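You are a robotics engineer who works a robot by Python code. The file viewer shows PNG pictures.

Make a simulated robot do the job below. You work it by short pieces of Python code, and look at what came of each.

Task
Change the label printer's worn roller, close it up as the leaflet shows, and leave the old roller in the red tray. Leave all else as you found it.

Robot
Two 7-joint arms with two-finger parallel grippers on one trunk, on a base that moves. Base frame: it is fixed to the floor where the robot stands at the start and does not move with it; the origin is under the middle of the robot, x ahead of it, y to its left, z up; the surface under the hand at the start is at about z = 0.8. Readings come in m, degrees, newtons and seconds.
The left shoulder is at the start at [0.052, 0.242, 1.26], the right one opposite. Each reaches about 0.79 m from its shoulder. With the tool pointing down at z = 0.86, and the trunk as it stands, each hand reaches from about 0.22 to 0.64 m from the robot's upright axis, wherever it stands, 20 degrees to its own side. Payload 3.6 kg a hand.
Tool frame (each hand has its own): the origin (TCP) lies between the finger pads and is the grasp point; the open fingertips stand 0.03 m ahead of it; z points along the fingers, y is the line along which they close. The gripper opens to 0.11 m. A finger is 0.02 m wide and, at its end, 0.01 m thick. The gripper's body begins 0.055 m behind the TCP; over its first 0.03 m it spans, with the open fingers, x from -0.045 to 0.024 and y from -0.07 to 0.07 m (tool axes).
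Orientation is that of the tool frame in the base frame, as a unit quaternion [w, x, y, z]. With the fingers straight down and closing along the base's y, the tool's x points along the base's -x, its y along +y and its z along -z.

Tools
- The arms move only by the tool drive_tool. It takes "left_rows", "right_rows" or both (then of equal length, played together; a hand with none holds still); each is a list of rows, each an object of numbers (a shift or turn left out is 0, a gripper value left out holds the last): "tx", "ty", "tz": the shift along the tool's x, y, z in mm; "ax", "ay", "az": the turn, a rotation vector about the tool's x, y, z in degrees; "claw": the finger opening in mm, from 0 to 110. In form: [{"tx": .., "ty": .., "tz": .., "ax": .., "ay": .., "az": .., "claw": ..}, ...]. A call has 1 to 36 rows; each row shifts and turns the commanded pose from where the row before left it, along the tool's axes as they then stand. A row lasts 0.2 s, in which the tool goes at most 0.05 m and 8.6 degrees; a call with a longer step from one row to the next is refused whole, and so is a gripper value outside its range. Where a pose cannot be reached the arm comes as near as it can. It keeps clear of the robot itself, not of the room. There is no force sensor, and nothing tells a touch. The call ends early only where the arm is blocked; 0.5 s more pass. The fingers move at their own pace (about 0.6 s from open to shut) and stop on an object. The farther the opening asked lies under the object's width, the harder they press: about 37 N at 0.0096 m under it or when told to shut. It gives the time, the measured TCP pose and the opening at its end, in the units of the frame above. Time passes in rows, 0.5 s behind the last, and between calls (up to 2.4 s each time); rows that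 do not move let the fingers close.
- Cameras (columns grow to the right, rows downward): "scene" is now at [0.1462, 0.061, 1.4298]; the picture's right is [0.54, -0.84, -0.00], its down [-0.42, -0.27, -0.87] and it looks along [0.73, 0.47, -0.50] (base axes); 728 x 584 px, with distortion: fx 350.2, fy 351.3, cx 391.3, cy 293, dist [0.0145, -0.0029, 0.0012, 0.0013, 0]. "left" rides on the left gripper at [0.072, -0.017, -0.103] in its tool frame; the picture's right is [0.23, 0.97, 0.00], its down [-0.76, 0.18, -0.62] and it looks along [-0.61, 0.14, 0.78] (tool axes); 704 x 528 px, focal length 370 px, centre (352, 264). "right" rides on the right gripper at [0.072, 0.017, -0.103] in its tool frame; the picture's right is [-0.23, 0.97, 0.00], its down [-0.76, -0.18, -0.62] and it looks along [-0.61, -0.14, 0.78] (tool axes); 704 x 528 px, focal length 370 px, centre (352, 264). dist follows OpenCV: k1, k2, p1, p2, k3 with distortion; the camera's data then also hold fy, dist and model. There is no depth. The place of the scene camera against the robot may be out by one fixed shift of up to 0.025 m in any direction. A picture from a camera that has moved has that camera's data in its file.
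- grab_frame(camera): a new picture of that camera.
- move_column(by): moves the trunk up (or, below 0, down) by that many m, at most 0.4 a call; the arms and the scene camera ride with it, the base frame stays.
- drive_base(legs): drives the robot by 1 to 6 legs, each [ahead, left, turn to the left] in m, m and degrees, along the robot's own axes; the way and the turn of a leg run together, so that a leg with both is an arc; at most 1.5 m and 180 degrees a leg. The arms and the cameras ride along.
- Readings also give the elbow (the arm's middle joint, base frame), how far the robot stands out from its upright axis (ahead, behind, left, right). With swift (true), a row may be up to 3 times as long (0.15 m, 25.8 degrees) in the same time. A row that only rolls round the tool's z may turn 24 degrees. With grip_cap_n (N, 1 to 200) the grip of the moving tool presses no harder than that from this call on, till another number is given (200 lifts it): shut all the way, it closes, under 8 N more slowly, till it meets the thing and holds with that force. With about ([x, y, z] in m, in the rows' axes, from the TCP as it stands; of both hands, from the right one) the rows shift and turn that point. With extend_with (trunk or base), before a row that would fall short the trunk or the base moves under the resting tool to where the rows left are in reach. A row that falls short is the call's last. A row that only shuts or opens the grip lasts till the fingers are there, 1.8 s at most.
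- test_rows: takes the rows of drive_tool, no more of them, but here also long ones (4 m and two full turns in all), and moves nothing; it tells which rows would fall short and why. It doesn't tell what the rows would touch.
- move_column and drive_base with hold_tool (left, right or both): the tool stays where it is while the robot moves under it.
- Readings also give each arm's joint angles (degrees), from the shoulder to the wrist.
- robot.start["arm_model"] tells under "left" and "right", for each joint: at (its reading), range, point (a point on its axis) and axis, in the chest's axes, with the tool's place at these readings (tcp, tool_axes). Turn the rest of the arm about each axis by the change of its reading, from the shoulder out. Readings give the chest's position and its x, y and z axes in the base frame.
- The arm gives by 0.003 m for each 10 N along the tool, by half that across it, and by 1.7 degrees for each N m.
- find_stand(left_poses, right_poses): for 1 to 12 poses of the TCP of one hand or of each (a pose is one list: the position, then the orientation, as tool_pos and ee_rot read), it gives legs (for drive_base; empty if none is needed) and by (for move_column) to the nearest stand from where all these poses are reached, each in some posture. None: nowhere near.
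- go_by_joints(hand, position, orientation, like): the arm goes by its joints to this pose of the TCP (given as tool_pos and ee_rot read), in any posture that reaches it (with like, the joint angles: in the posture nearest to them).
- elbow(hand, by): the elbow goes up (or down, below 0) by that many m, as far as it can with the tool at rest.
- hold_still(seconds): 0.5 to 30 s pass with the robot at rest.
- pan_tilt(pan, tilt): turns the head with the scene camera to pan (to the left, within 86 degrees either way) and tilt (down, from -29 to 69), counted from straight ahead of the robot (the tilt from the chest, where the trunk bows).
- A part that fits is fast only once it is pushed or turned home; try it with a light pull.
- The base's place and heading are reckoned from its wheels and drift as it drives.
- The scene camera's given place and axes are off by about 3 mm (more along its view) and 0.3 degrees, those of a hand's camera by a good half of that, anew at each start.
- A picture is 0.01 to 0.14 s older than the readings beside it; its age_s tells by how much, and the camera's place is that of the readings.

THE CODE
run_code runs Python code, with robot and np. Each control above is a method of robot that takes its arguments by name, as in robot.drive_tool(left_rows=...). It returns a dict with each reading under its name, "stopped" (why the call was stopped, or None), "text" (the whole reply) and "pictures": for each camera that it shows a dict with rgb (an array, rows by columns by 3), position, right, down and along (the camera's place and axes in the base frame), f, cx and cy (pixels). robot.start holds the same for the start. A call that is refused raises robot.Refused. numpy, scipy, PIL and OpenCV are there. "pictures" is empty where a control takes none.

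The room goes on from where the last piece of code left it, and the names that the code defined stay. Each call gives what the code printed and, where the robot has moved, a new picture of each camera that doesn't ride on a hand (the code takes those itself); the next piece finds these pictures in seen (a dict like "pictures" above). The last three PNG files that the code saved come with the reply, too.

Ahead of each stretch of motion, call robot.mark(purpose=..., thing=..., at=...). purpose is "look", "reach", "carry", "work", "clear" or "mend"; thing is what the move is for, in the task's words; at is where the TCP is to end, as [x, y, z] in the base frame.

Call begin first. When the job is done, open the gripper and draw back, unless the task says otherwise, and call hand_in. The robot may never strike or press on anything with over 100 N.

Request:
begin()

```text
The code runs in /workdir/runs/start0.
t: 0.0
left_tool_pos: [0.341, 0.3296, 0.9733]
left_ee_rot: [0.0, 0.0, 1.0, 0.0]
left_width: 0.1099
left_joint angles: [33.8, 70.1, -40.9, 128.1, 107.1, -113.2, 86.3]
left_elbow: [0.1308, 0.5307, 1.1631]
right_tool_pos: [0.4645, -0.0095, 1.015]
right_ee_rot: [0.0, 0.0, 1.0, 0.0]
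right_width: 0.1101
right_joint angles: [91.4, 12.0, -95.3, 86.5, -124.5, 100.9, -136.3]
right_elbow: [0.3617, -0.2756, 1.2373]
trunk travel left (down, up): [-0.375, 0.388]
robot x, y, heading: [-0.0017, -0.0028, -0.3]
stands out: [0.524, 0.271, 0.603, 0.339]
chest position: [0.033, -0.0004, 1.2596]
chest axes: [[0.996, 0.0, -0.0891], [0.0, 1.0, -0.0002], [0.0891, 0.0002, 0.996]]
head pan, tilt: [32.8, 29.8]
at 0 s; pictures: scene
```

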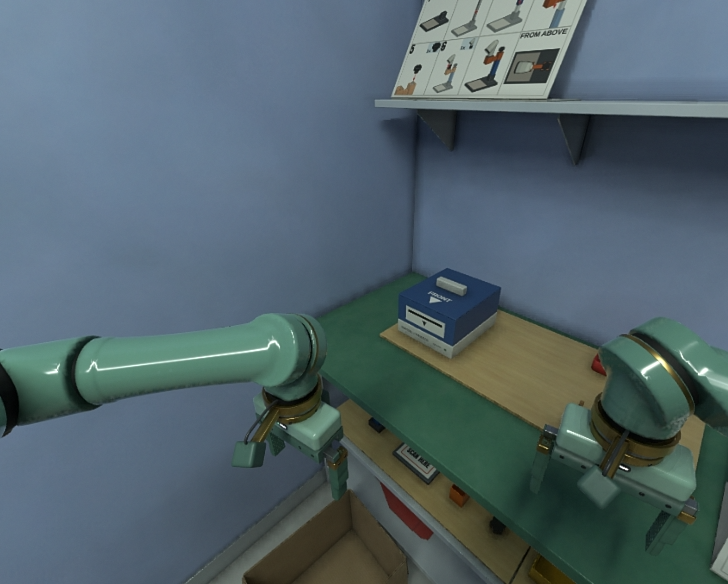

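```python
from PIL import Image
import json
def save(p,name,scale=1,crop=None):
    im=Image.fromarray(p['rgb'])
    if crop: im=im.crop(crop)
    if scale!=1: im=im.resize((int(im.width*scale),int(im.height*scale)),Image.LANCZOS)
    im.save(name)
print({k:v for k,v in robot.start.items() if k not in('pictures','text')})
s=robot.start['pictures']['scene']
print({k:v for k,v in s.items() if k!='rgb'})
for c in ['left','right']:
    r=robot.grab_frame(camera=c)
    p=r['pictures'][c]
    print({k:v for k,v in p.items() if k!='rgb'})
    save(p,c+'.png')
save(s,'s.png',4,(370,0,610,120))
```

```text
{'stopped': None, 't': 0.0, 'left_tool_pos': [0.341, 0.3296, 0.9733], 'left_ee_rot': [0.0, 0.0, 1.0, 0.0], 'left_width': 0.1099, 'left_joint angles': [33.8, 70.1, -40.9, 128.1, 107.1, -113.2, 86.3], 'left_elbow': [0.1308, 0.5307, 1.1631], 'right_tool_pos': [0.4645, -0.0095, 1.015], 'right_ee_rot': [0.0, 0.0, 1.0, 0.0], 'right_width': 0.1101, 'right_joint angles': [91.4, 12.0, -95.3, 86.5, -124.5, 100.9, -136.3], 'right_elbow': [0.3617, -0.2756, 1.2373], 'trunk travel left (down, up)': [-0.375, 0.388], 'robot x, y, heading': [-0.0017, -0.0028, -0.3], 'stands out': [0.524, 0.271, 0.603, 0.339], 'chest position': [0.033, -0.0004, 1.2596], 'chest axes': [[0.996, 0.0, -0.0891], [0.0, 1.0, -0.0002], [0.0891, 0.0002, 0.996]], 'head pan, tilt': [32.8, 29.8], 'arm_model': {'left': {'at': [33.8, 70.09, -40.86, 128.07, 107.07, -113.23, 86.31], 'range': [[-66.0, 170.0], [-23.0, 147.0], [-147.0, 147.0], [2.0, 144.0], [-164.0, 164.0], [-164.0, 164.0], [-172.0, 172.0]], 'point': [[0.0194, 0.1735, 0.0003], [0.0194, 0.2415, 0.0003], [0.0371, 0.3295, -0.0262], [0.1069, 0.5284, -0.0906], [0.1883, 0.4764, -0.0891], [0.3151, 0.3285, -0.0689], [0.32, 0.3285, -0.1237]], 'axis': [[0.0, -1.0, -0.0002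], [0.8307, -0.0001, 0.5567], [-0.1896, -0.9403, 0.2828], [-0.1476, -0.2574, -0.955], [-0.6473, 0.7552, -0.1035], [-0.9052, -0.0559, 0.4212], [-0.0891, -0.0002, 0.996]], 'slides': [False, False, False, False, False, False, False], 'tcp': [0.332, 0.3285, -0.2581], 'tool_axes': [[-0.996, -0.0001, -0.0891], [-0.0001, 1.0, 0.0002], [0.0891, 0.0002, -0.996]]}, 'right': {'at': [91.39, 11.98, -95.25, 86.53, -124.48, 100.93, -136.32], 'range': [[-66.0, 170.0], [-23.0, 147.0], [-147.0, 147.0], [2.0, 144.0], [-164.0, 164.0], [-164.0, 164.0], [-172.0, 172.0]], 'point': [[0.0194, -0.1739, 0.0002], [0.0194, -0.2419, 0.0002], [0.1109, -0.2613, 0.0024], [0.3306, -0.2783, 0.0052], [0.3834, -0.1976, -0.0017], [0.4358, -0.0096, -0.0183], [0.4407, -0.0096, -0.0731]], 'axis': [[0.0, -1.0, -0.0002], [0.0247, 0.0002, -0.9997], [0.9779, -0.2075, 0.0242], [-0.0056, 0.0894, 0.996], [0.2676, 0.9598, -0.0846], [-0.5512, 0.6262, -0.5514], [0.089, -0.0001, -0.996]], 'slides': [False, False, False, False, False, False, False], 'tcp': [0.4527, -0.0096, -0.2076], 'tool_axes': [[-0.996, -0.0001, -0.089], [-0.0001, 1.0, -0.0001], [0.089, -0.0001, -0.996]]}}}
{'position': array([0.1462, 0.061 , 1.4298]), 'right': array([ 5.413e-01, -8.408e-01, -1.000e-04]), 'down': array([-0.4177, -0.2688, -0.8679]), 'along': array([ 0.7297,  0.4698, -0.4967]), 'f': 350.2, 'cx': 391.3, 'cy': 293.0, 'fy': 351.3, 'dist': array([ 0.0145, -0.0029,  0.0012,  0.0013,  0.    ]), 'model': 'radial', 'age_s': 0.056}
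{'position': array([0.2697, 0.3119, 1.0784]), 'right': array([-0.2277,  0.9737, -0.0016]), 'down': array([0.7618, 0.1792, 0.6226]), 'along': array([ 0.6065,  0.1405, -0.7826]), 'f': 370.5, 'cx': 352.0, 'cy': 264.0, 'age_s': 0.047}
{'position': array([0.3929, 0.008 , 1.1188]), 'right': array([ 0.2263,  0.9741, -0.0018]), 'down': array([ 0.7631, -0.1761,  0.6218]), 'along': array([ 0.6054, -0.142 , -0.7832]), 'f': 370.5, 'cx': 352.0, 'cy': 264.0, 'age_s': 0.044}
at 0 s; pictures: left.png, right.png, s.png
```

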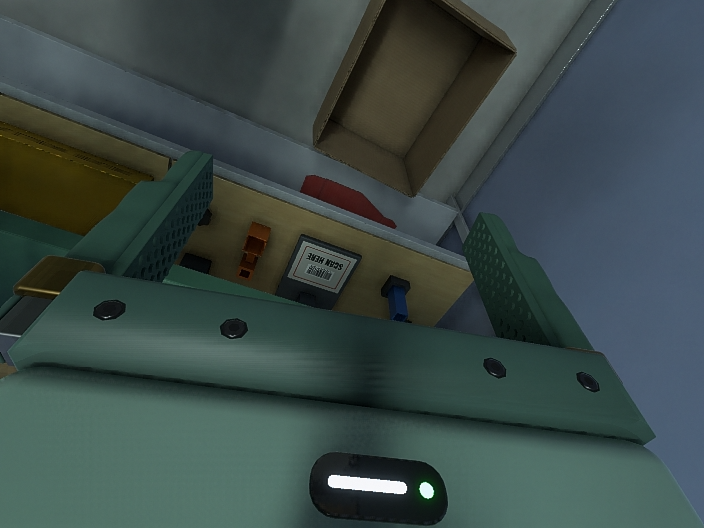

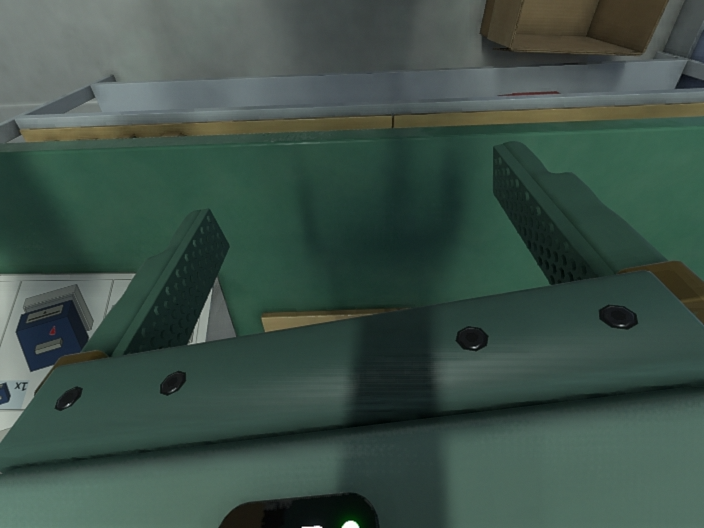

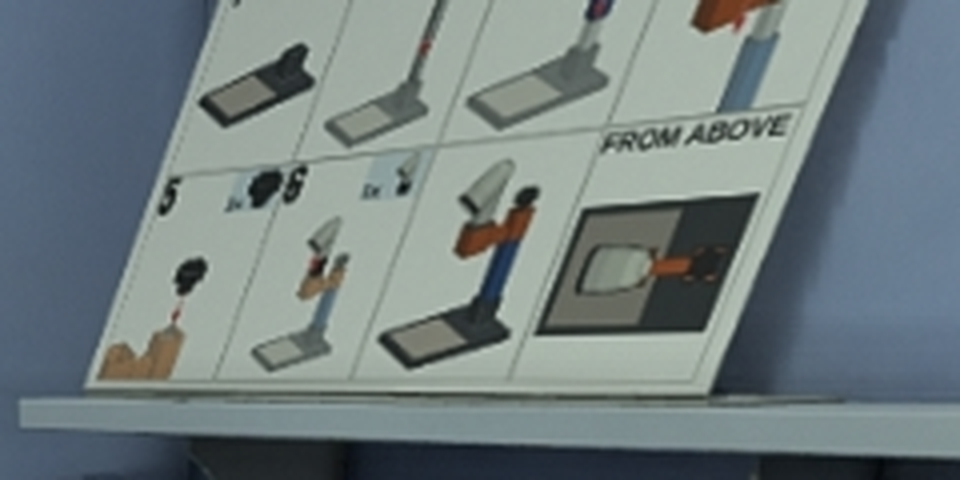

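```python
robot.mark(purpose="look",thing="leaflet and bench",at=[0.4645,-0.0095,1.015])
r=robot.pan_tilt(pan=-18,tilt=40)
print(r['text'])
```

```text
t: 1.6
left_tool_pos: [0.341, 0.3296, 0.9733]
left_ee_rot: [0.0, 0.0, 1.0, 0.0]
left_width: 0.1099
left_joint angles: [33.8, 70.1, -40.9, 128.1, 107.1, -113.2, 86.3]
left_elbow: [0.1308, 0.5307, 1.1631]
right_tool_pos: [0.4645, -0.0095, 1.015]
right_ee_rot: [0.0, 0.0, 1.0, 0.0]
right_width: 0.1101
right_joint angles: [91.4, 12.0, -95.3, 86.5, -124.5, 100.9, -136.3]
right_elbow: [0.3617, -0.2756, 1.2373]
trunk travel left (down, up): [-0.375, 0.388]
robot x, y, heading: [-0.0017, -0.0028, -0.3]
stands out: [0.524, 0.271, 0.603, 0.339]
chest position: [0.033, -0.0004, 1.2596]
chest axes: [[0.996, 0.0, -0.0891], [0.0, 1.0, -0.0002], [0.0891, 0.0002, 0.996]]
head pan, tilt: [-18.0, 39.9]
at 2 s; pictures: scene
```

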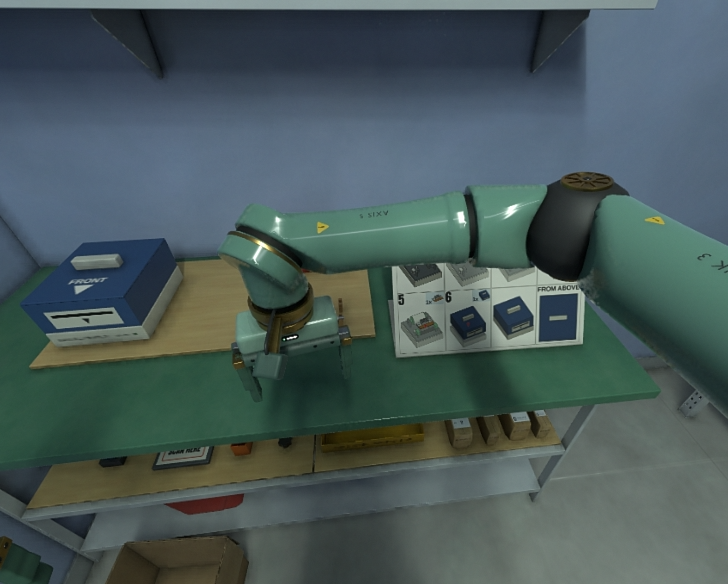

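```python
import cv2
from scipy.spatial.transform import Rotation as Rot
np.set_printoptions(precision=4,suppress=True)
def ray(p,u,v):
    fy=p.get('fy',p['f'])
    if 'dist' in p:
        K=np.array([[p['f'],0,p['cx']],[0,fy,p['cy']],[0,0,1]])
        x,y=cv2.undistortPoints(np.array([[[u,v]]],float),K,np.array(p['dist']))[0,0]
    else:
        x,y=(u-p['cx'])/p['f'],(v-p['cy'])/fy
    d=x*np.array(p['right'])+y*np.array(p['down'])+np.array(p['along'])
    return np.array(p['position']),d/np.linalg.norm(d)
def onz(p,u,v,z):
    o,d=ray(p,u,v); return o+d*(z-o[2])/d[2]
def proj(p,P):
    P=np.atleast_2d(P)-np.array(p['position'])
    c=np.stack([P@p['right'],P@p['down'],P@p['along']],1)
    fy=p.get('fy',p['f'])
    K=np.array([[p['f'],0,p['cx']],[0,fy,p['cy']],[0,0,1]])
    d=np.array(p.get('dist',np.zeros(5)),float)
    return cv2.projectPoints(c.astype(float),np.zeros(3),np.zeros(3),K,d)[0][:,0]
def tri(obs):
    A=np.zeros((3,3));b=np.zeros(3)
    for p,u,v in obs:
        o,d=ray(p,u,v);M=np.eye(3)-np.outer(d,d);A+=M;b+=M@o
    X=np.linalg.solve(A,b)
    return X,[np.round(proj(p,X)[0]-[u,v],1) for p,u,v in obs]
S0=robot.start['pictures']['scene']; S1=seen['scene']
for n,uv in dict(lf_bl=(396,357),lf_br=(584,345),mat_fl=(29,367),mat_fr=(375,336),bench_fr=(660,392),bench_fl=(0,463),pr_fl=(55,346),pr_fr=(147,340),pr_br=(183,278)).items():
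    print(n,onz(S1,*uv,0.8))
print(tri([(S0,380,335),(S1,29,367)]))
print(onz(S0,380,335,.8),onz(S0,449,358,.8),onz(S0,598,365,.8),onz(S0,412,271,.8))
save(S1,'a.png',4,(380,240,600,370))
save(S1,'b.png',4,(10,220,230,380))
save(S0,'c.png',4,(370,250,610,390))
```

```text
lf_bl [ 0.6308 -0.1988  0.8   ]
lf_br [ 0.5323 -0.621   0.8   ]
mat_fl [0.8517 0.5623 0.8   ]
mat_fr [ 0.7062 -0.1717  0.8   ]
bench_fr [ 0.3835 -0.6769  0.8   ]
bench_fl [0.6237 0.5186 0.8   ]
pr_fl [0.9045 0.5327 0.8   ]
pr_fr [0.8594 0.3377 0.8   ]
pr_br [1.092  0.2879 0.8   ]
(array([0.7822, 0.5055, 0.8569]), [array([ 0.5, -0.9]), array([-0.1,  1.5])])
[0.841  0.5486 0.8   ] [0.8571 0.3313 0.8   ] [ 1.0463 -0.0112  0.8   ] [1.2679 0.6831 0.8   ]
at 2 s; pictures: a.png, b.png, c.png
```

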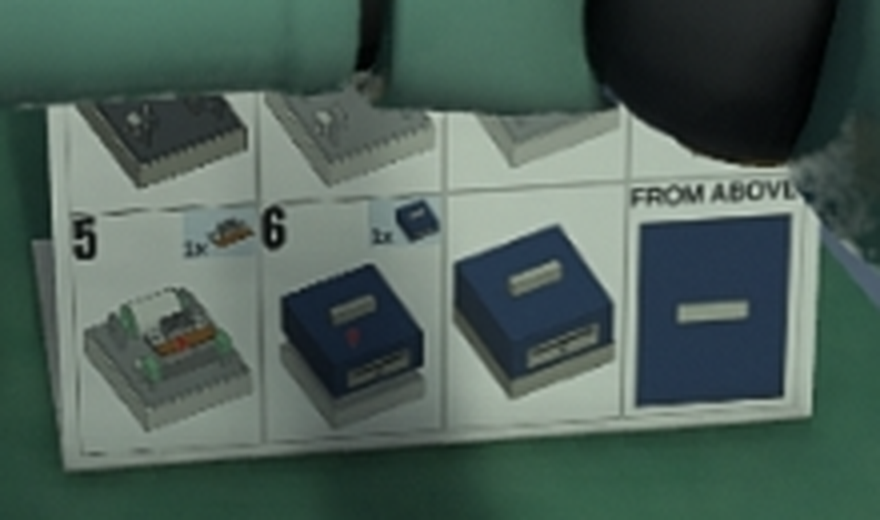

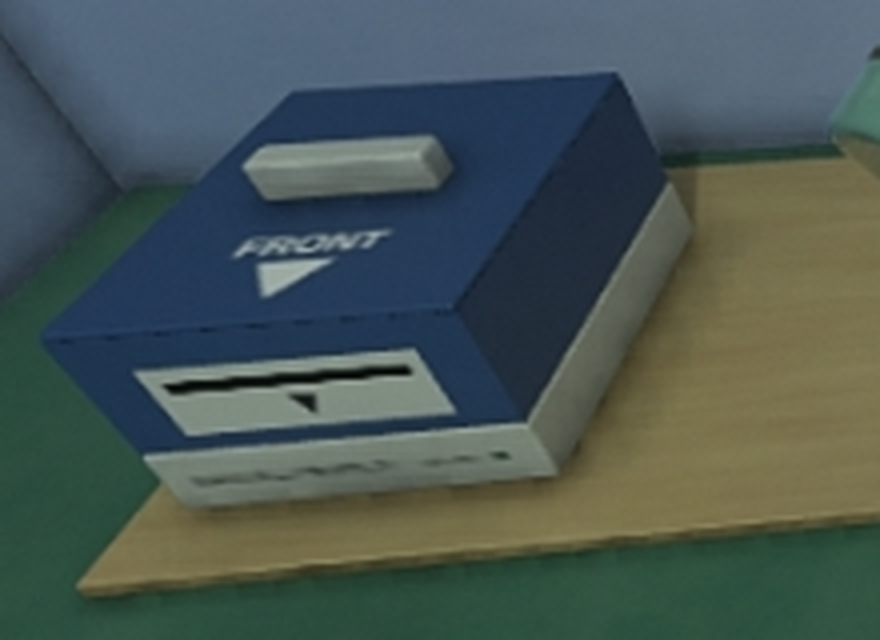

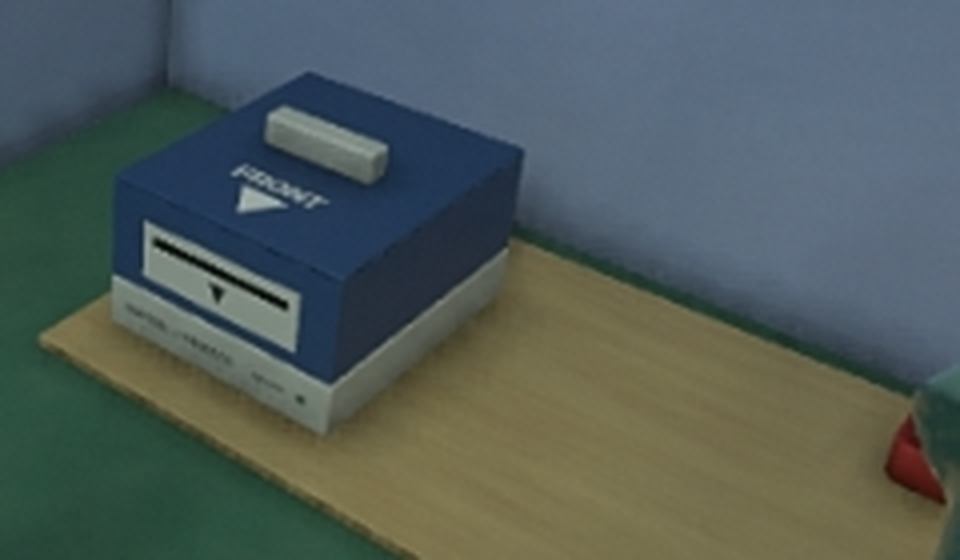

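```python
from scipy.spatial.transform import Slerp
state={'r':r}
def q2R(q): return Rot.from_quat([q[1],q[2],q[3],q[0]])
def R2q(R):
    x,y,z,w=R.as_quat(); return [float(w),float(x),float(y),float(z)]
def cur(h):
    r=state['r']; return np.array(r[h+'_tool_pos']),q2R(r[h+'_ee_rot'])
DOWN=q2R([0,0,1,0])
def ori(yaw=0,pitch=0,roll=0):
    # yaw about z; pitch>0: fingers lean forward (along the yawed x); roll about the yawed x
    return Rot.from_euler('z',yaw,degrees=True)*Rot.from_euler('x',roll,degrees=True)*Rot.from_euler('y',-pitch,degrees=True)*DOWN
def mkrows(h,wps,step=0.04,ang=7.0,start=None,blend=0.0,ease=True):
    # wps: list of (pos,R,claw|None)
    p0,R0=start if start is not None else cur(h)
    c0=state['r'][h+'_width']*1000
    P=[p0];Rs=[R0];C=[None]
    for w in wps:
        P.append(np.array(w[0],float));Rs.append(w[1] if w[1] is not None else Rs[-1]);C.append(w[2] if len(w)>2 else None)
    L=[max(np.linalg.norm(P[i+1]-P[i])/step,np.degrees((Rs[i].inv()*Rs[i+1]).magnitude())/ang,1e-3) for i in range(len(P)-1)]
    T=np.r_[0,np.cumsum(L)]
    n=int(np.ceil(T[-1]-1e-6))
    if ease and n>=3:
        wts=np.r_[0.5,np.ones(max(int(np.ceil(T[-1]-1.0)),1)),0.5]
    else: wts=np.ones(max(n,1))
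    ts=np.clip(np.cumsum(wts)/wts.sum()*T[-1],0,T[-1])
    sl=Slerp(T,Rot.concatenate(Rs)); PP=np.array(P)
    def pos(t): return np.array([np.interp(t,T,PP[:,k]) for k in range(3)])
    rows=[];pp,RR=p0,R0
    for t in ts:
        b=min(blend,t,T[-1]-t)
        p=np.mean([pos(t+d) for d in np.linspace(-b,b,9)],0) if b>0 else pos(t)
        R=sl(t)
        d=RR.inv().apply(p-pp)*1000;a=np.degrees((RR.inv()*R).as_rotvec())
        row=dict(tx=d[0],ty=d[1],tz=d[2],ax=a[0],ay=a[1],az=a[2])
        i=min(np.searchsorted(T,t-1e-9),len(T)-1)
        if C[i] is not None: row['claw']=C[i]
        rows.append({k:round(float(v),3) for k,v in row.items()});pp,RR=p,R
    return rows
def brief(r):
    out=f"t={r['t']} stopped={r['stopped']}"
    for h in('left','right'):
        out+=f"\n {h}: {r[h+'_tool_pos']} {r[h+'_ee_rot']} w={r[h+'_width']} j={r[h+'_joint angles']} el={r[h+'_elbow']}"
    out+=f"\n base {r['robot x, y, heading']} out {r['stands out']} chest {r['chest position']} trunk {r['trunk travel left (down, up)']}"
    print(out)
def do(r,show=True):
    state['r']={**state['r'],**r}
    if show: brief(state['r'])
    return r
def go(h,wps,extra=None,show=True,**kw):
    rows=mkrows(h,wps,**kw)
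    return do(robot.drive_tool(**{h+'_rows':rows},**(extra or {})),show)
def test(h,wps,**kw):
    rows=mkrows(h,wps,**kw); r=robot.test_rows(**{h+'_rows':rows}); print(len(rows),r['text']); return r
def grab(c):
    return robot.grab_frame(camera=c)['pictures'][c]
# leaflet plane from its side edges
def edgeplane(p,a,b):
    n=np.cross(ray(p,*a)[1],ray(p,*b)[1]);return n/np.linalg.norm(n)
up=np.cross(edgeplane(S1,(396,357),(391.5,264)),edgeplane(S1,(583,344),(585,292)));up/=np.linalg.norm(up);print(up)
for uv in [(125,543),(240,535),(247,570),(83,552),(535,498)]: print(uv,onz(S1,*uv,0.0),onz(S1,*uv,0.15))
for uv in [(352,488),(410,562),(243,577)]: print(uv,onz(S0,*uv,0.0),onz(S0,*uv,0.15),onz(S0,*uv,0.25))
test('right',[([0.53,-0.39,1.10],ori(-12,35))])
```

```text
[-0.4994  0.1109 -0.8592]
(125, 543) [0.788  0.7068 0.    ] [0.7202 0.6282 0.15  ]
(240, 535) [0.6901 0.3389 0.    ] [0.6328 0.2995 0.15  ]
(247, 570) [0.5828 0.3166 0.    ] [0.5369 0.2795 0.15  ]
(83, 552) [ 0.8036  0.8326 -0.    ] [0.7342 0.7407 0.15  ]
(535, 498) [ 0.4776 -0.6935  0.    ] [ 0.4429 -0.6231  0.15  ]
(352, 488) [ 0.789   0.6702 -0.    ] [0.7216 0.6063 0.15  ] [0.6766 0.5637 0.25  ]
(410, 562) [0.6928 0.3362 0.    ] [0.6354 0.3073 0.15  ] [0.5972 0.2881 0.25  ]
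(243, 577) [0.3488 0.7918 0.    ] [0.3276 0.7151 0.15  ] [0.3134 0.664  0.25  ]
11 every row is in reach
at 2 s; pictures: scene
```

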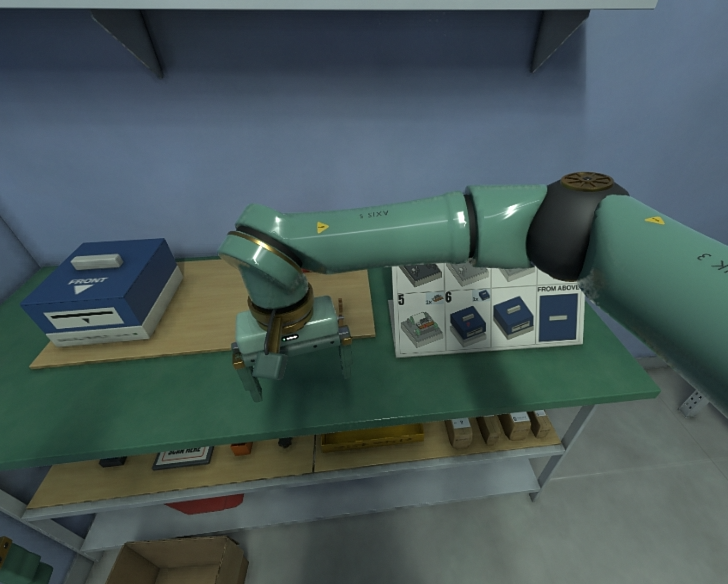

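```python
CAM={}
for h in('left','right'):
    p=grab(h);tp,R=cur(h)
    CAM[h]=dict(position=R.inv().apply(p['position']-tp),right=R.inv().apply(p['right']),down=R.inv().apply(p['down']),along=R.inv().apply(p['along']))
def vcam(h,tp,R):
    c=CAM[h];return dict(position=np.array(tp)+R.apply(c['position']),right=R.apply(c['right']),down=R.apply(c['down']),along=R.apply(c['along']),f=370.5,cx=352.,cy=264.)
bl=onz(S1,396,357,.8);br=onz(S1,584,345,.8);upv=-up
nrm=np.cross(br-bl,upv);nrm/=np.linalg.norm(nrm)
def onplane(p,u,v,P0,n):
    o,d=ray(p,u,v);return o+d*((P0-o)@n)/(d@n)
print((onplane(S1,398,293,bl,nrm)-bl)@upv)
pts=np.array([bl+(br-bl)*a+upv*b for b in(0.0,0.14,0.28) for a in(0,.25,.5,.75,1)])
for tp,o in [([0.53,-0.39,1.10],(-12,35)),([0.55,-0.39,1.10],(-12,45)),([0.57,-0.39,1.11],(-5,45)),([0.57,-0.39,1.11],(-12,50,0)),([0.57,-0.40,1.11],(-5,50,0))]:
    print(tp,o);print(np.round(proj(vcam('right',tp,ori(*o)),pts)).reshape(3,10))
```

```text
0.14357325396981602
[0.53, -0.39, 1.1] (-12, 35)
[[ 620. -214.  452. -162.  300. -116.  163.  -73.   39.  -35.]
 [ 626.   22.  477.   58.  340.   90.  216.  119.  102.  146.]
 [ 631.  209.  497.  233.  373.  255.  259.  275.  153.  294.]]
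[0.55, -0.39, 1.1] (-12, 45)
[[ 685. -442.  452. -355.  250. -279.   73. -213.  -83. -154.]
 [ 653.  -71.  475.  -24.  316.   19.  172.   57.   42.   91.]
 [ 634.  157.  490.  185.  358.  211.  237.  235.  125.  256.]]
[0.57, -0.39, 1.11] (-5, 45)
[[ 654. -432.  436. -395.  217. -359.   -0. -323. -218. -287.]
 [ 616.  -70.  449.  -43.  282.  -15.  116.   12.  -50.   39.]
 [ 593.  154.  458.  176.  323.  198.  188.  219.   53.  241.]]
[0.57, -0.39, 1.11] (-12, 50, 0)
[[ 759. -720.  449. -580.  191. -464.  -27. -366. -213. -282.]
 [ 680. -164.  472. -103.  289.  -50.  127.   -2.  -18.   40.]
 [ 640.  112.  484.  145.  343.  175.  214.  202.   95.  227.]]
[0.57, -0.4, 1.11] (-5, 50, 0)
[[ 722. -579.  463. -533.  205. -488.  -54. -442. -312. -396.]
 [ 647. -118.  467.  -87.  287.  -55.  107.  -23.  -73.    8.]
 [ 607.  128.  468.  152.  330.  176.  192.  200.   54.  224.]]
at 2 s; pictures: none, as the robot has not moved
```

```python
print(np.round(proj(vcam('right',[0.53,-0.28,1.06],ori(-8,22)),pts)).reshape(3,10))
robot.mark(purpose="look",thing="leaflet",at=[0.55,-0.39,1.10])
go('right',[([0.53,-0.28,1.06],ori(-8,22))])
L1=grab('right')
go('right',[([0.55,-0.39,1.10],ori(-9,43))])
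L2=grab('right')
Image.fromarray(L1['rgb'][:340][::-1,::-1]).resize((1408,680),Image.LANCZOS).save('a.png')
Image.fromarray(L2['rgb'][:340][::-1,::-1]).resize((1408,680),Image.LANCZOS).save('b.png')
```

```text
[[455.  25. 331.  47. 212.  67.  98.  87. -11. 106.]
 [477. 187. 353. 205. 234. 222. 121. 238.  11. 254.]
 [498. 346. 375. 361. 256. 374. 143. 388.  34. 400.]]
t=3.8 stopped=None
 left: [0.3407, 0.3299, 0.9731] [-0.001, 0.0, 1.0, 0.0] w=0.1099 j=[33.5, 70.0, -40.9, 127.9, 106.6, -112.9, 86.0] el=[0.1324, 0.5272, 1.1627]
 right: [0.5305, -0.28, 1.0587] [0.189, 0.069, 0.979, -0.015] w=0.1101 j=[96.9, 53.8, -97.2, 105.5, -135.8, 87.7, -142.2] el=[0.2628, -0.4771, 1.2629]
 base [-0.0017, -0.0028, -0.3] out [0.559, 0.271, 0.603, 0.545] chest [0.0323, -0.0002, 1.2633] trunk [-0.375, 0.388]
t=5.2 stopped=None
 left: [0.3406, 0.3298, 0.9732] [-0.001, 0.0, 1.0, 0.0] w=0.1099 j=[33.5, 70.0, -40.9, 127.9, 106.6, -112.9, 86.0] el=[0.1324, 0.5272, 1.1627]
 right: [0.5505, -0.3894, 1.1004] [0.365, 0.07, 0.928, -0.027] w=0.1101 j=[94.9, 71.0, -94.1, 109.8, -146.3, 69.7, -140.5] el=[0.1816, -0.5257, 1.2601]
 base [-0.0017, -0.0028, -0.3] out [0.588, 0.271, 0.603, 0.594] chest [0.0322, -0.0004, 1.2633] trunk [-0.375, 0.388]
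at 5 s; pictures: scene, a.png, b.png
```

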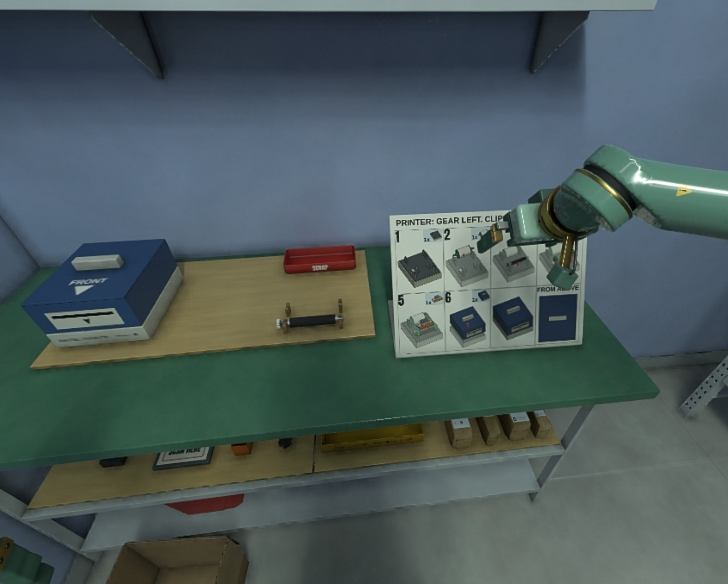

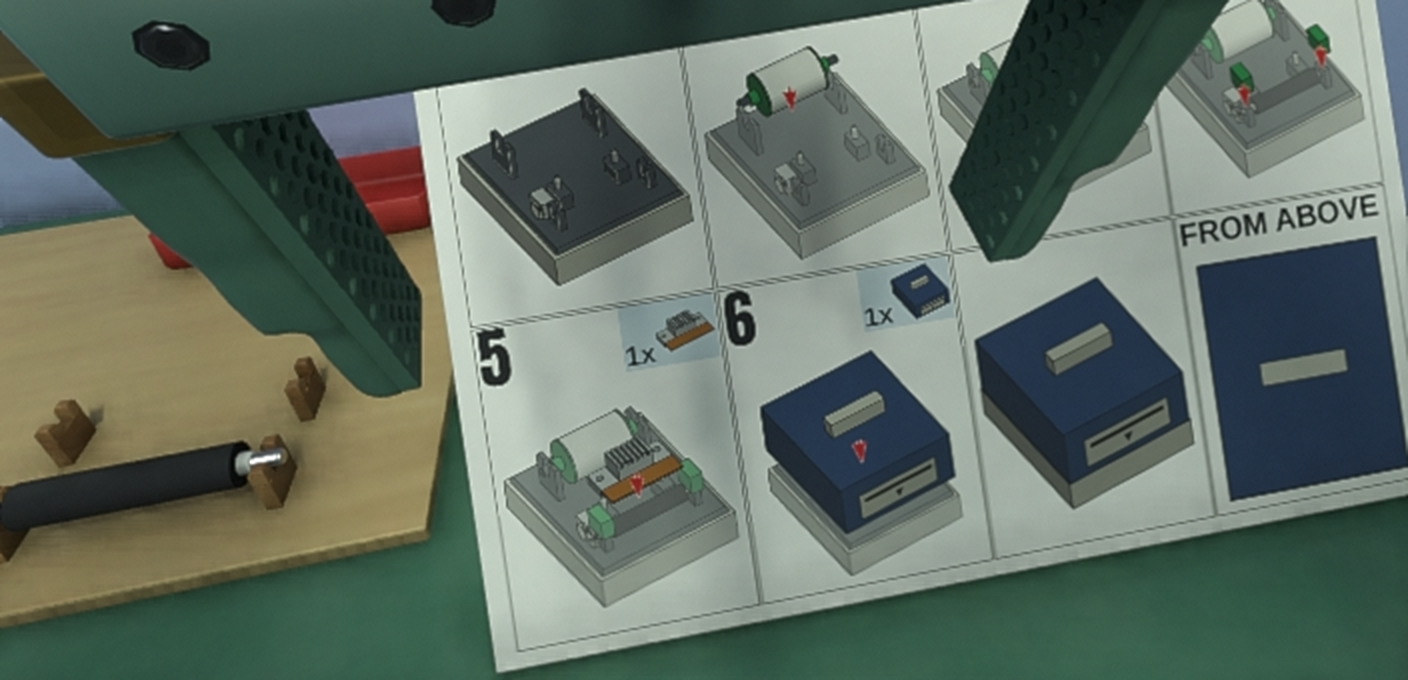

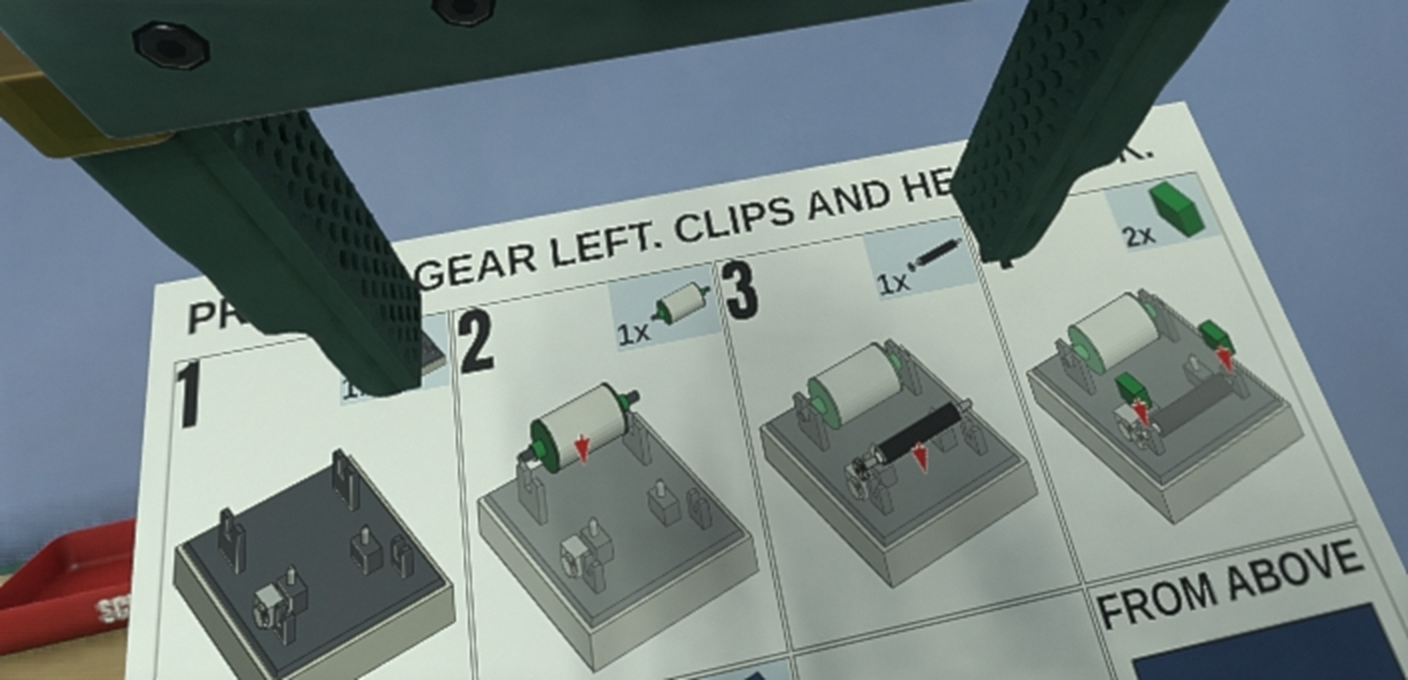

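```python
S2=seen['scene']
def flip(p): return Image.fromarray(p['rgb'][::-1,::-1].copy())
def fcrop(p,box,s):
    # box in the 2x flipped picture of the top 340 rows
    im=Image.fromarray(p['rgb'][:340][::-1,::-1].copy()).crop([b//2 for b in box]);return im.resize((im.width*s,im.height*s),Image.BICUBIC)
fcrop(L1,(480,290,760,620),7).save('a.png')
fcrop(L2,(740,160,1320,600),5).save('b.png')
fcrop(L2,(160,380,780,680),5).save('c.png')
```

```text
at 5 s; pictures: a.png, b.png, c.png
```

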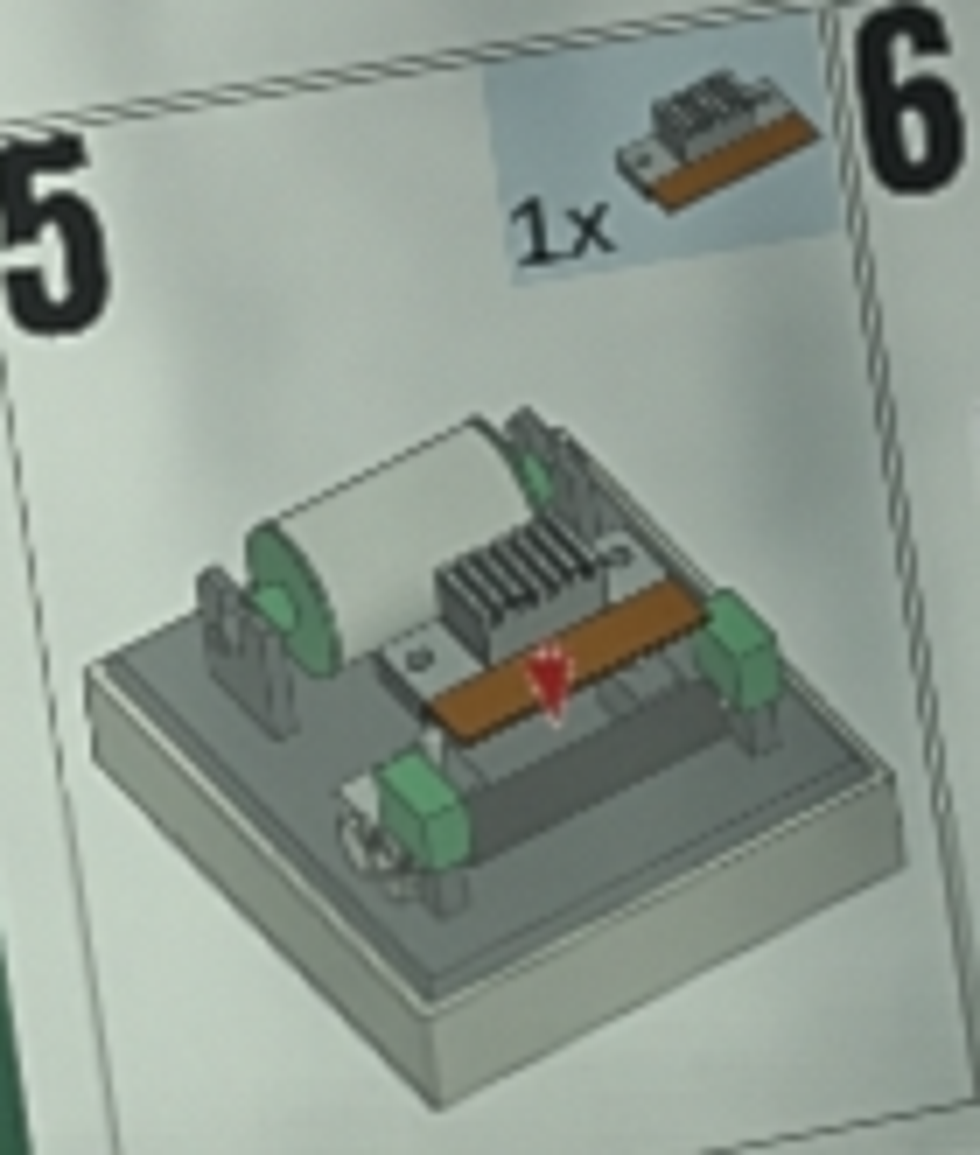

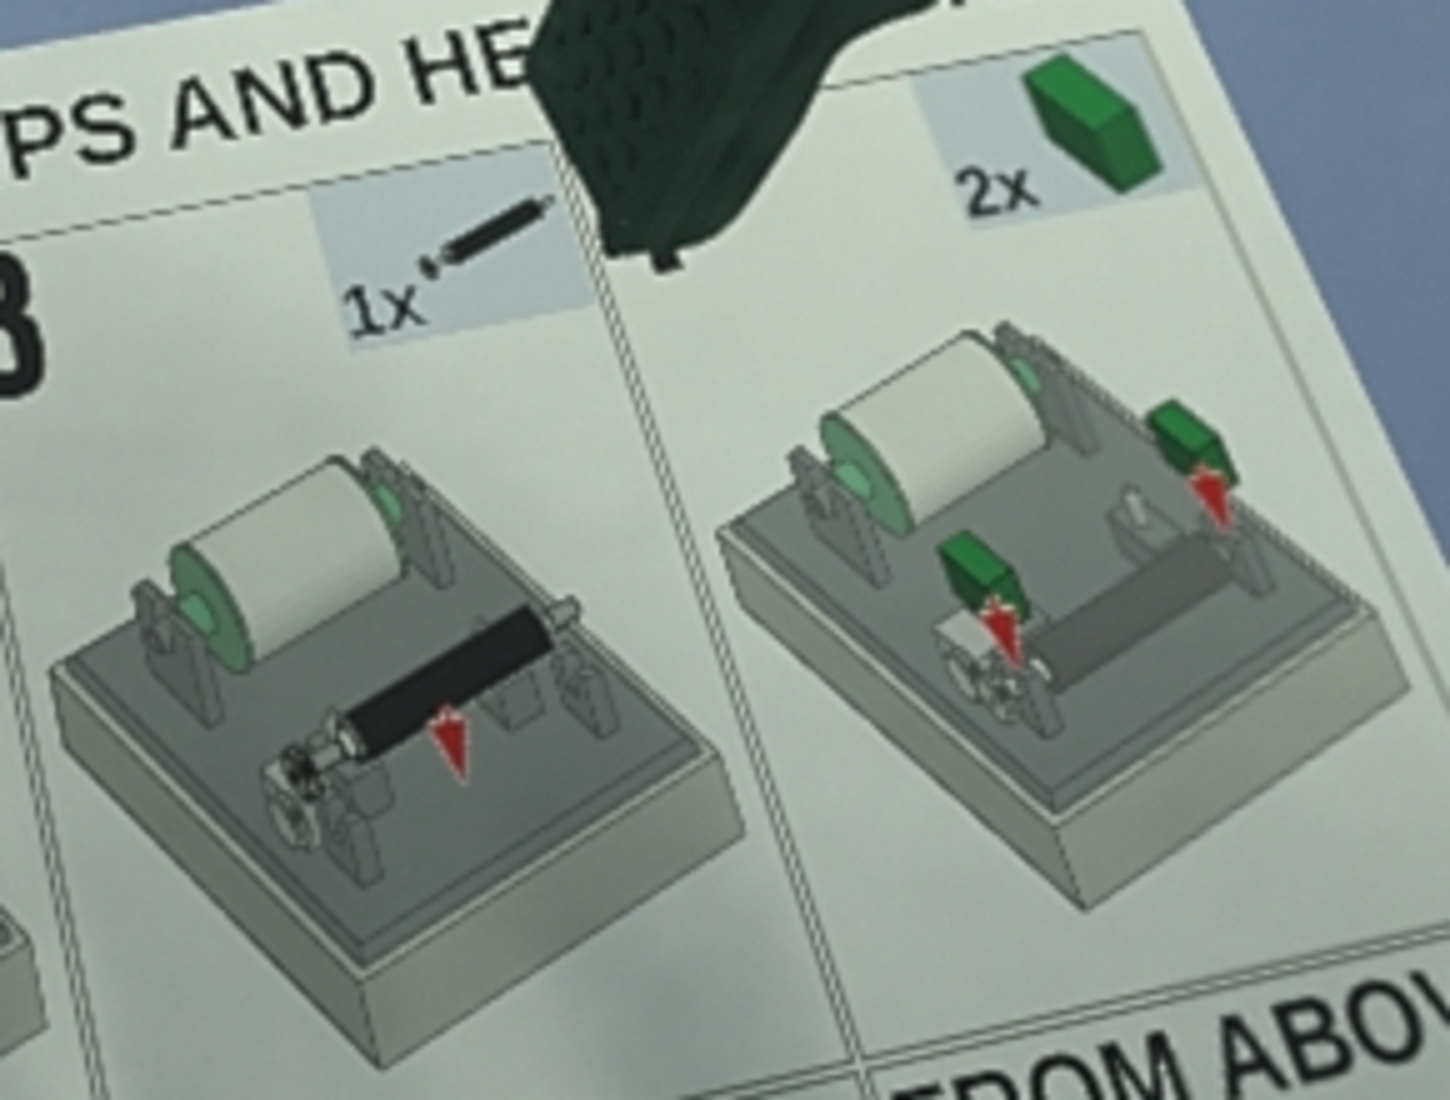

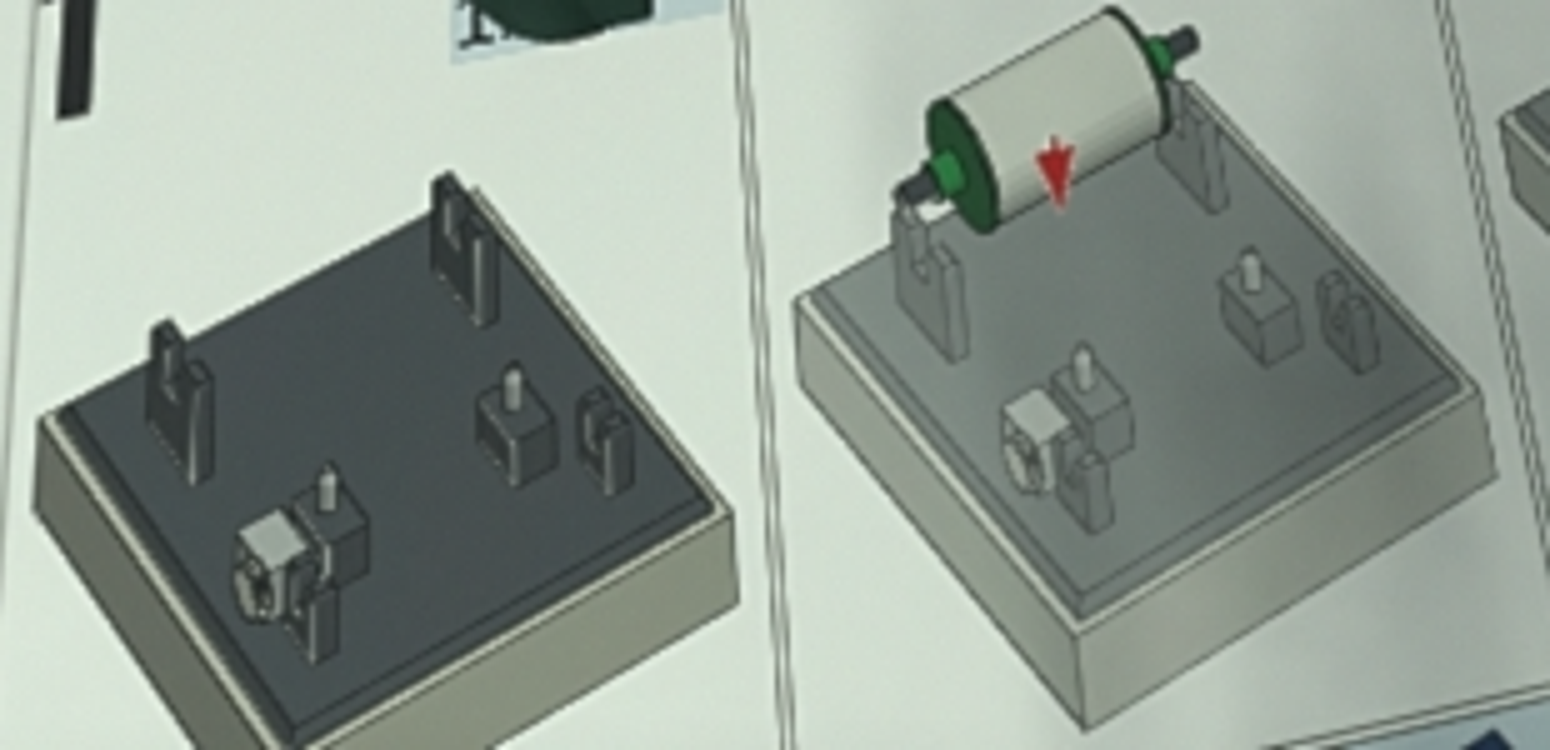

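```python
LH0=grab('left')
save(LH0,'a.png',2,(200,0,704,330))
save(S2,'b.png',6,(250,230,400,350))
def UW(P,th=np.radians(11.4)):
    P=np.array(P);return np.array([P[0]*np.cos(th)-P[1]*np.sin(th),P[0]*np.sin(th)+P[1]*np.cos(th),P[2]])
for o in ([(LH0,413,196),(S0,352,488),(S1,125,543)],[(LH0,313,143),(S0,410,562),(S1,240,535)],[(LH0,516,50),(S0,243,577)]):
    X,e=tri(o);print(UW(X),e)
def unflip(x,y): return 704-x/2-0.5,340-y/2-0.5
for o in ([(S2,396,357.5),(L1,*unflip(498,671))],[(S2,375,335),(L1,*unflip(430,532))],[(S2,390,215.5),(L2,*unflip(156,285))]):
    X,e=tri(o);print(X,UW(X),e)
```

```text
[0.5271 0.6608 0.3043] [array([-1. ,  3.1]), array([-1.6,  0.8]), array([1.4, 0.8])]
[0.5486 0.4114 0.1839] [array([0.3, 1.7]), array([1.1, 2.4]), array([-1.5,  0.8])]
[0.1784 0.6825 0.3018] [array([ 2.8, -1.8]), array([ 2.1, -0.5])]
[ 0.6116 -0.1968  0.8142] [ 0.6385 -0.072   0.8142] [array([1.8, 2.4]), array([4.9, 7.1])]
[ 0.6944 -0.1722  0.8056] [ 0.7147 -0.0316  0.8056] [array([1.4, 3.2]), array([3.4, 8. ])]
[ 0.769  -0.2282  1.0685] [ 0.799  -0.0717  1.0685] [array([-0.9,  2.8]), array([-2.8,  7.4])]
at 5 s; pictures: a.png, b.png
```

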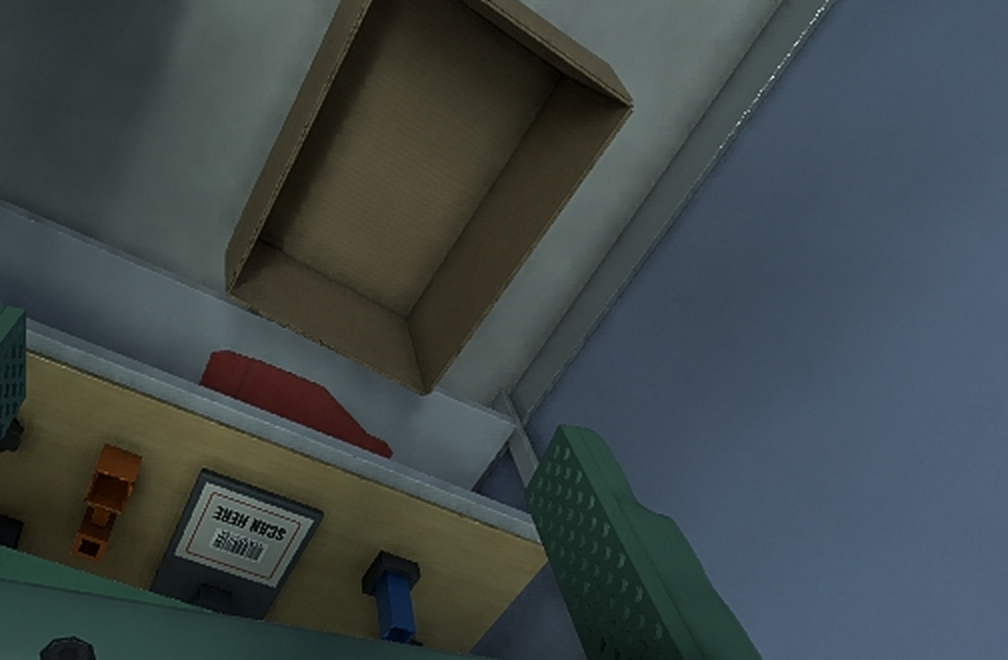

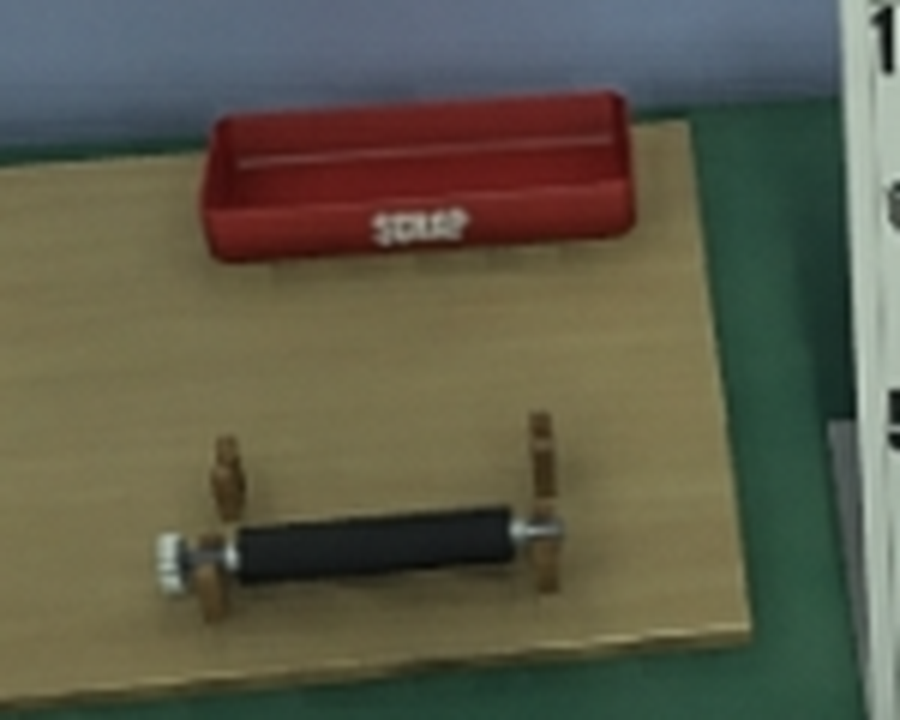

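```python
from scipy.optimize import least_squares
save(S2,'a.png',6,(380,205,600,365))
for uv in [(313,146),(413,196),(516,52)]: print(UW(onz(LH0,*uv,0.3)))
print(UW(onz(S1,240,535,.3)),UW(onz(S1,247,570,.3)))
def XY(u,w,z,th=np.radians(11.4)): return np.array([u*np.cos(th)+w*np.sin(th),-u*np.sin(th)+w*np.cos(th),z])
def pose(u,w,z,yaw=0,pitch=0): return list(map(float,XY(u,w,z)))+R2q(ori(yaw-11.4,pitch))
for n,uv in dict(trayFL=(287,273),trayFR=(355,269),postL=(286,333),postR=(341,328),postL2=(288,316),postR2=(341,312)).items(): print(n,UW(onz(S2,*uv,0.81)))
for yaw in (90,-90):
    r=robot.find_stand(left_poses=[pose(.87,.59,.96,yaw),pose(.87,.59,1.06,yaw),pose(.80,.65,.9,yaw),pose(.80,.53,.9,yaw)]);print(r['text'])
r=robot.find_stand(left_poses=[pose(1.0,.1,.87,-90)]);print(r['text'])
```

```text
[0.5066 0.4051 0.3   ]
[0.5209 0.6605 0.3   ]
[0.1853 0.6825 0.3   ]
[0.5127 0.3687 0.3   ] [0.4334 0.3347 0.3   ]
trayFL [0.9919 0.2034 0.81  ]
trayFR [0.9889 0.0085 0.81  ]
postL [0.7518 0.1792 0.81  ]
postR [0.7532 0.0503 0.81  ]
postL2 [0.8101 0.1809 0.81  ]
postR2 [0.8094 0.05   0.81  ]
legs: [[0.3, 0.075, 0.0], [0.0, 0.0, -30.0]]
by: -0.2
legs: [[0.3, 0.075, 0.0], [0.0, 0.0, -30.0]]
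by: -0.2
legs: [[0.3, -0.075, 0.0], [0.0, 0.0, -60.0]]
by: -0.1
at 5 s; pictures: scene, a.png
```

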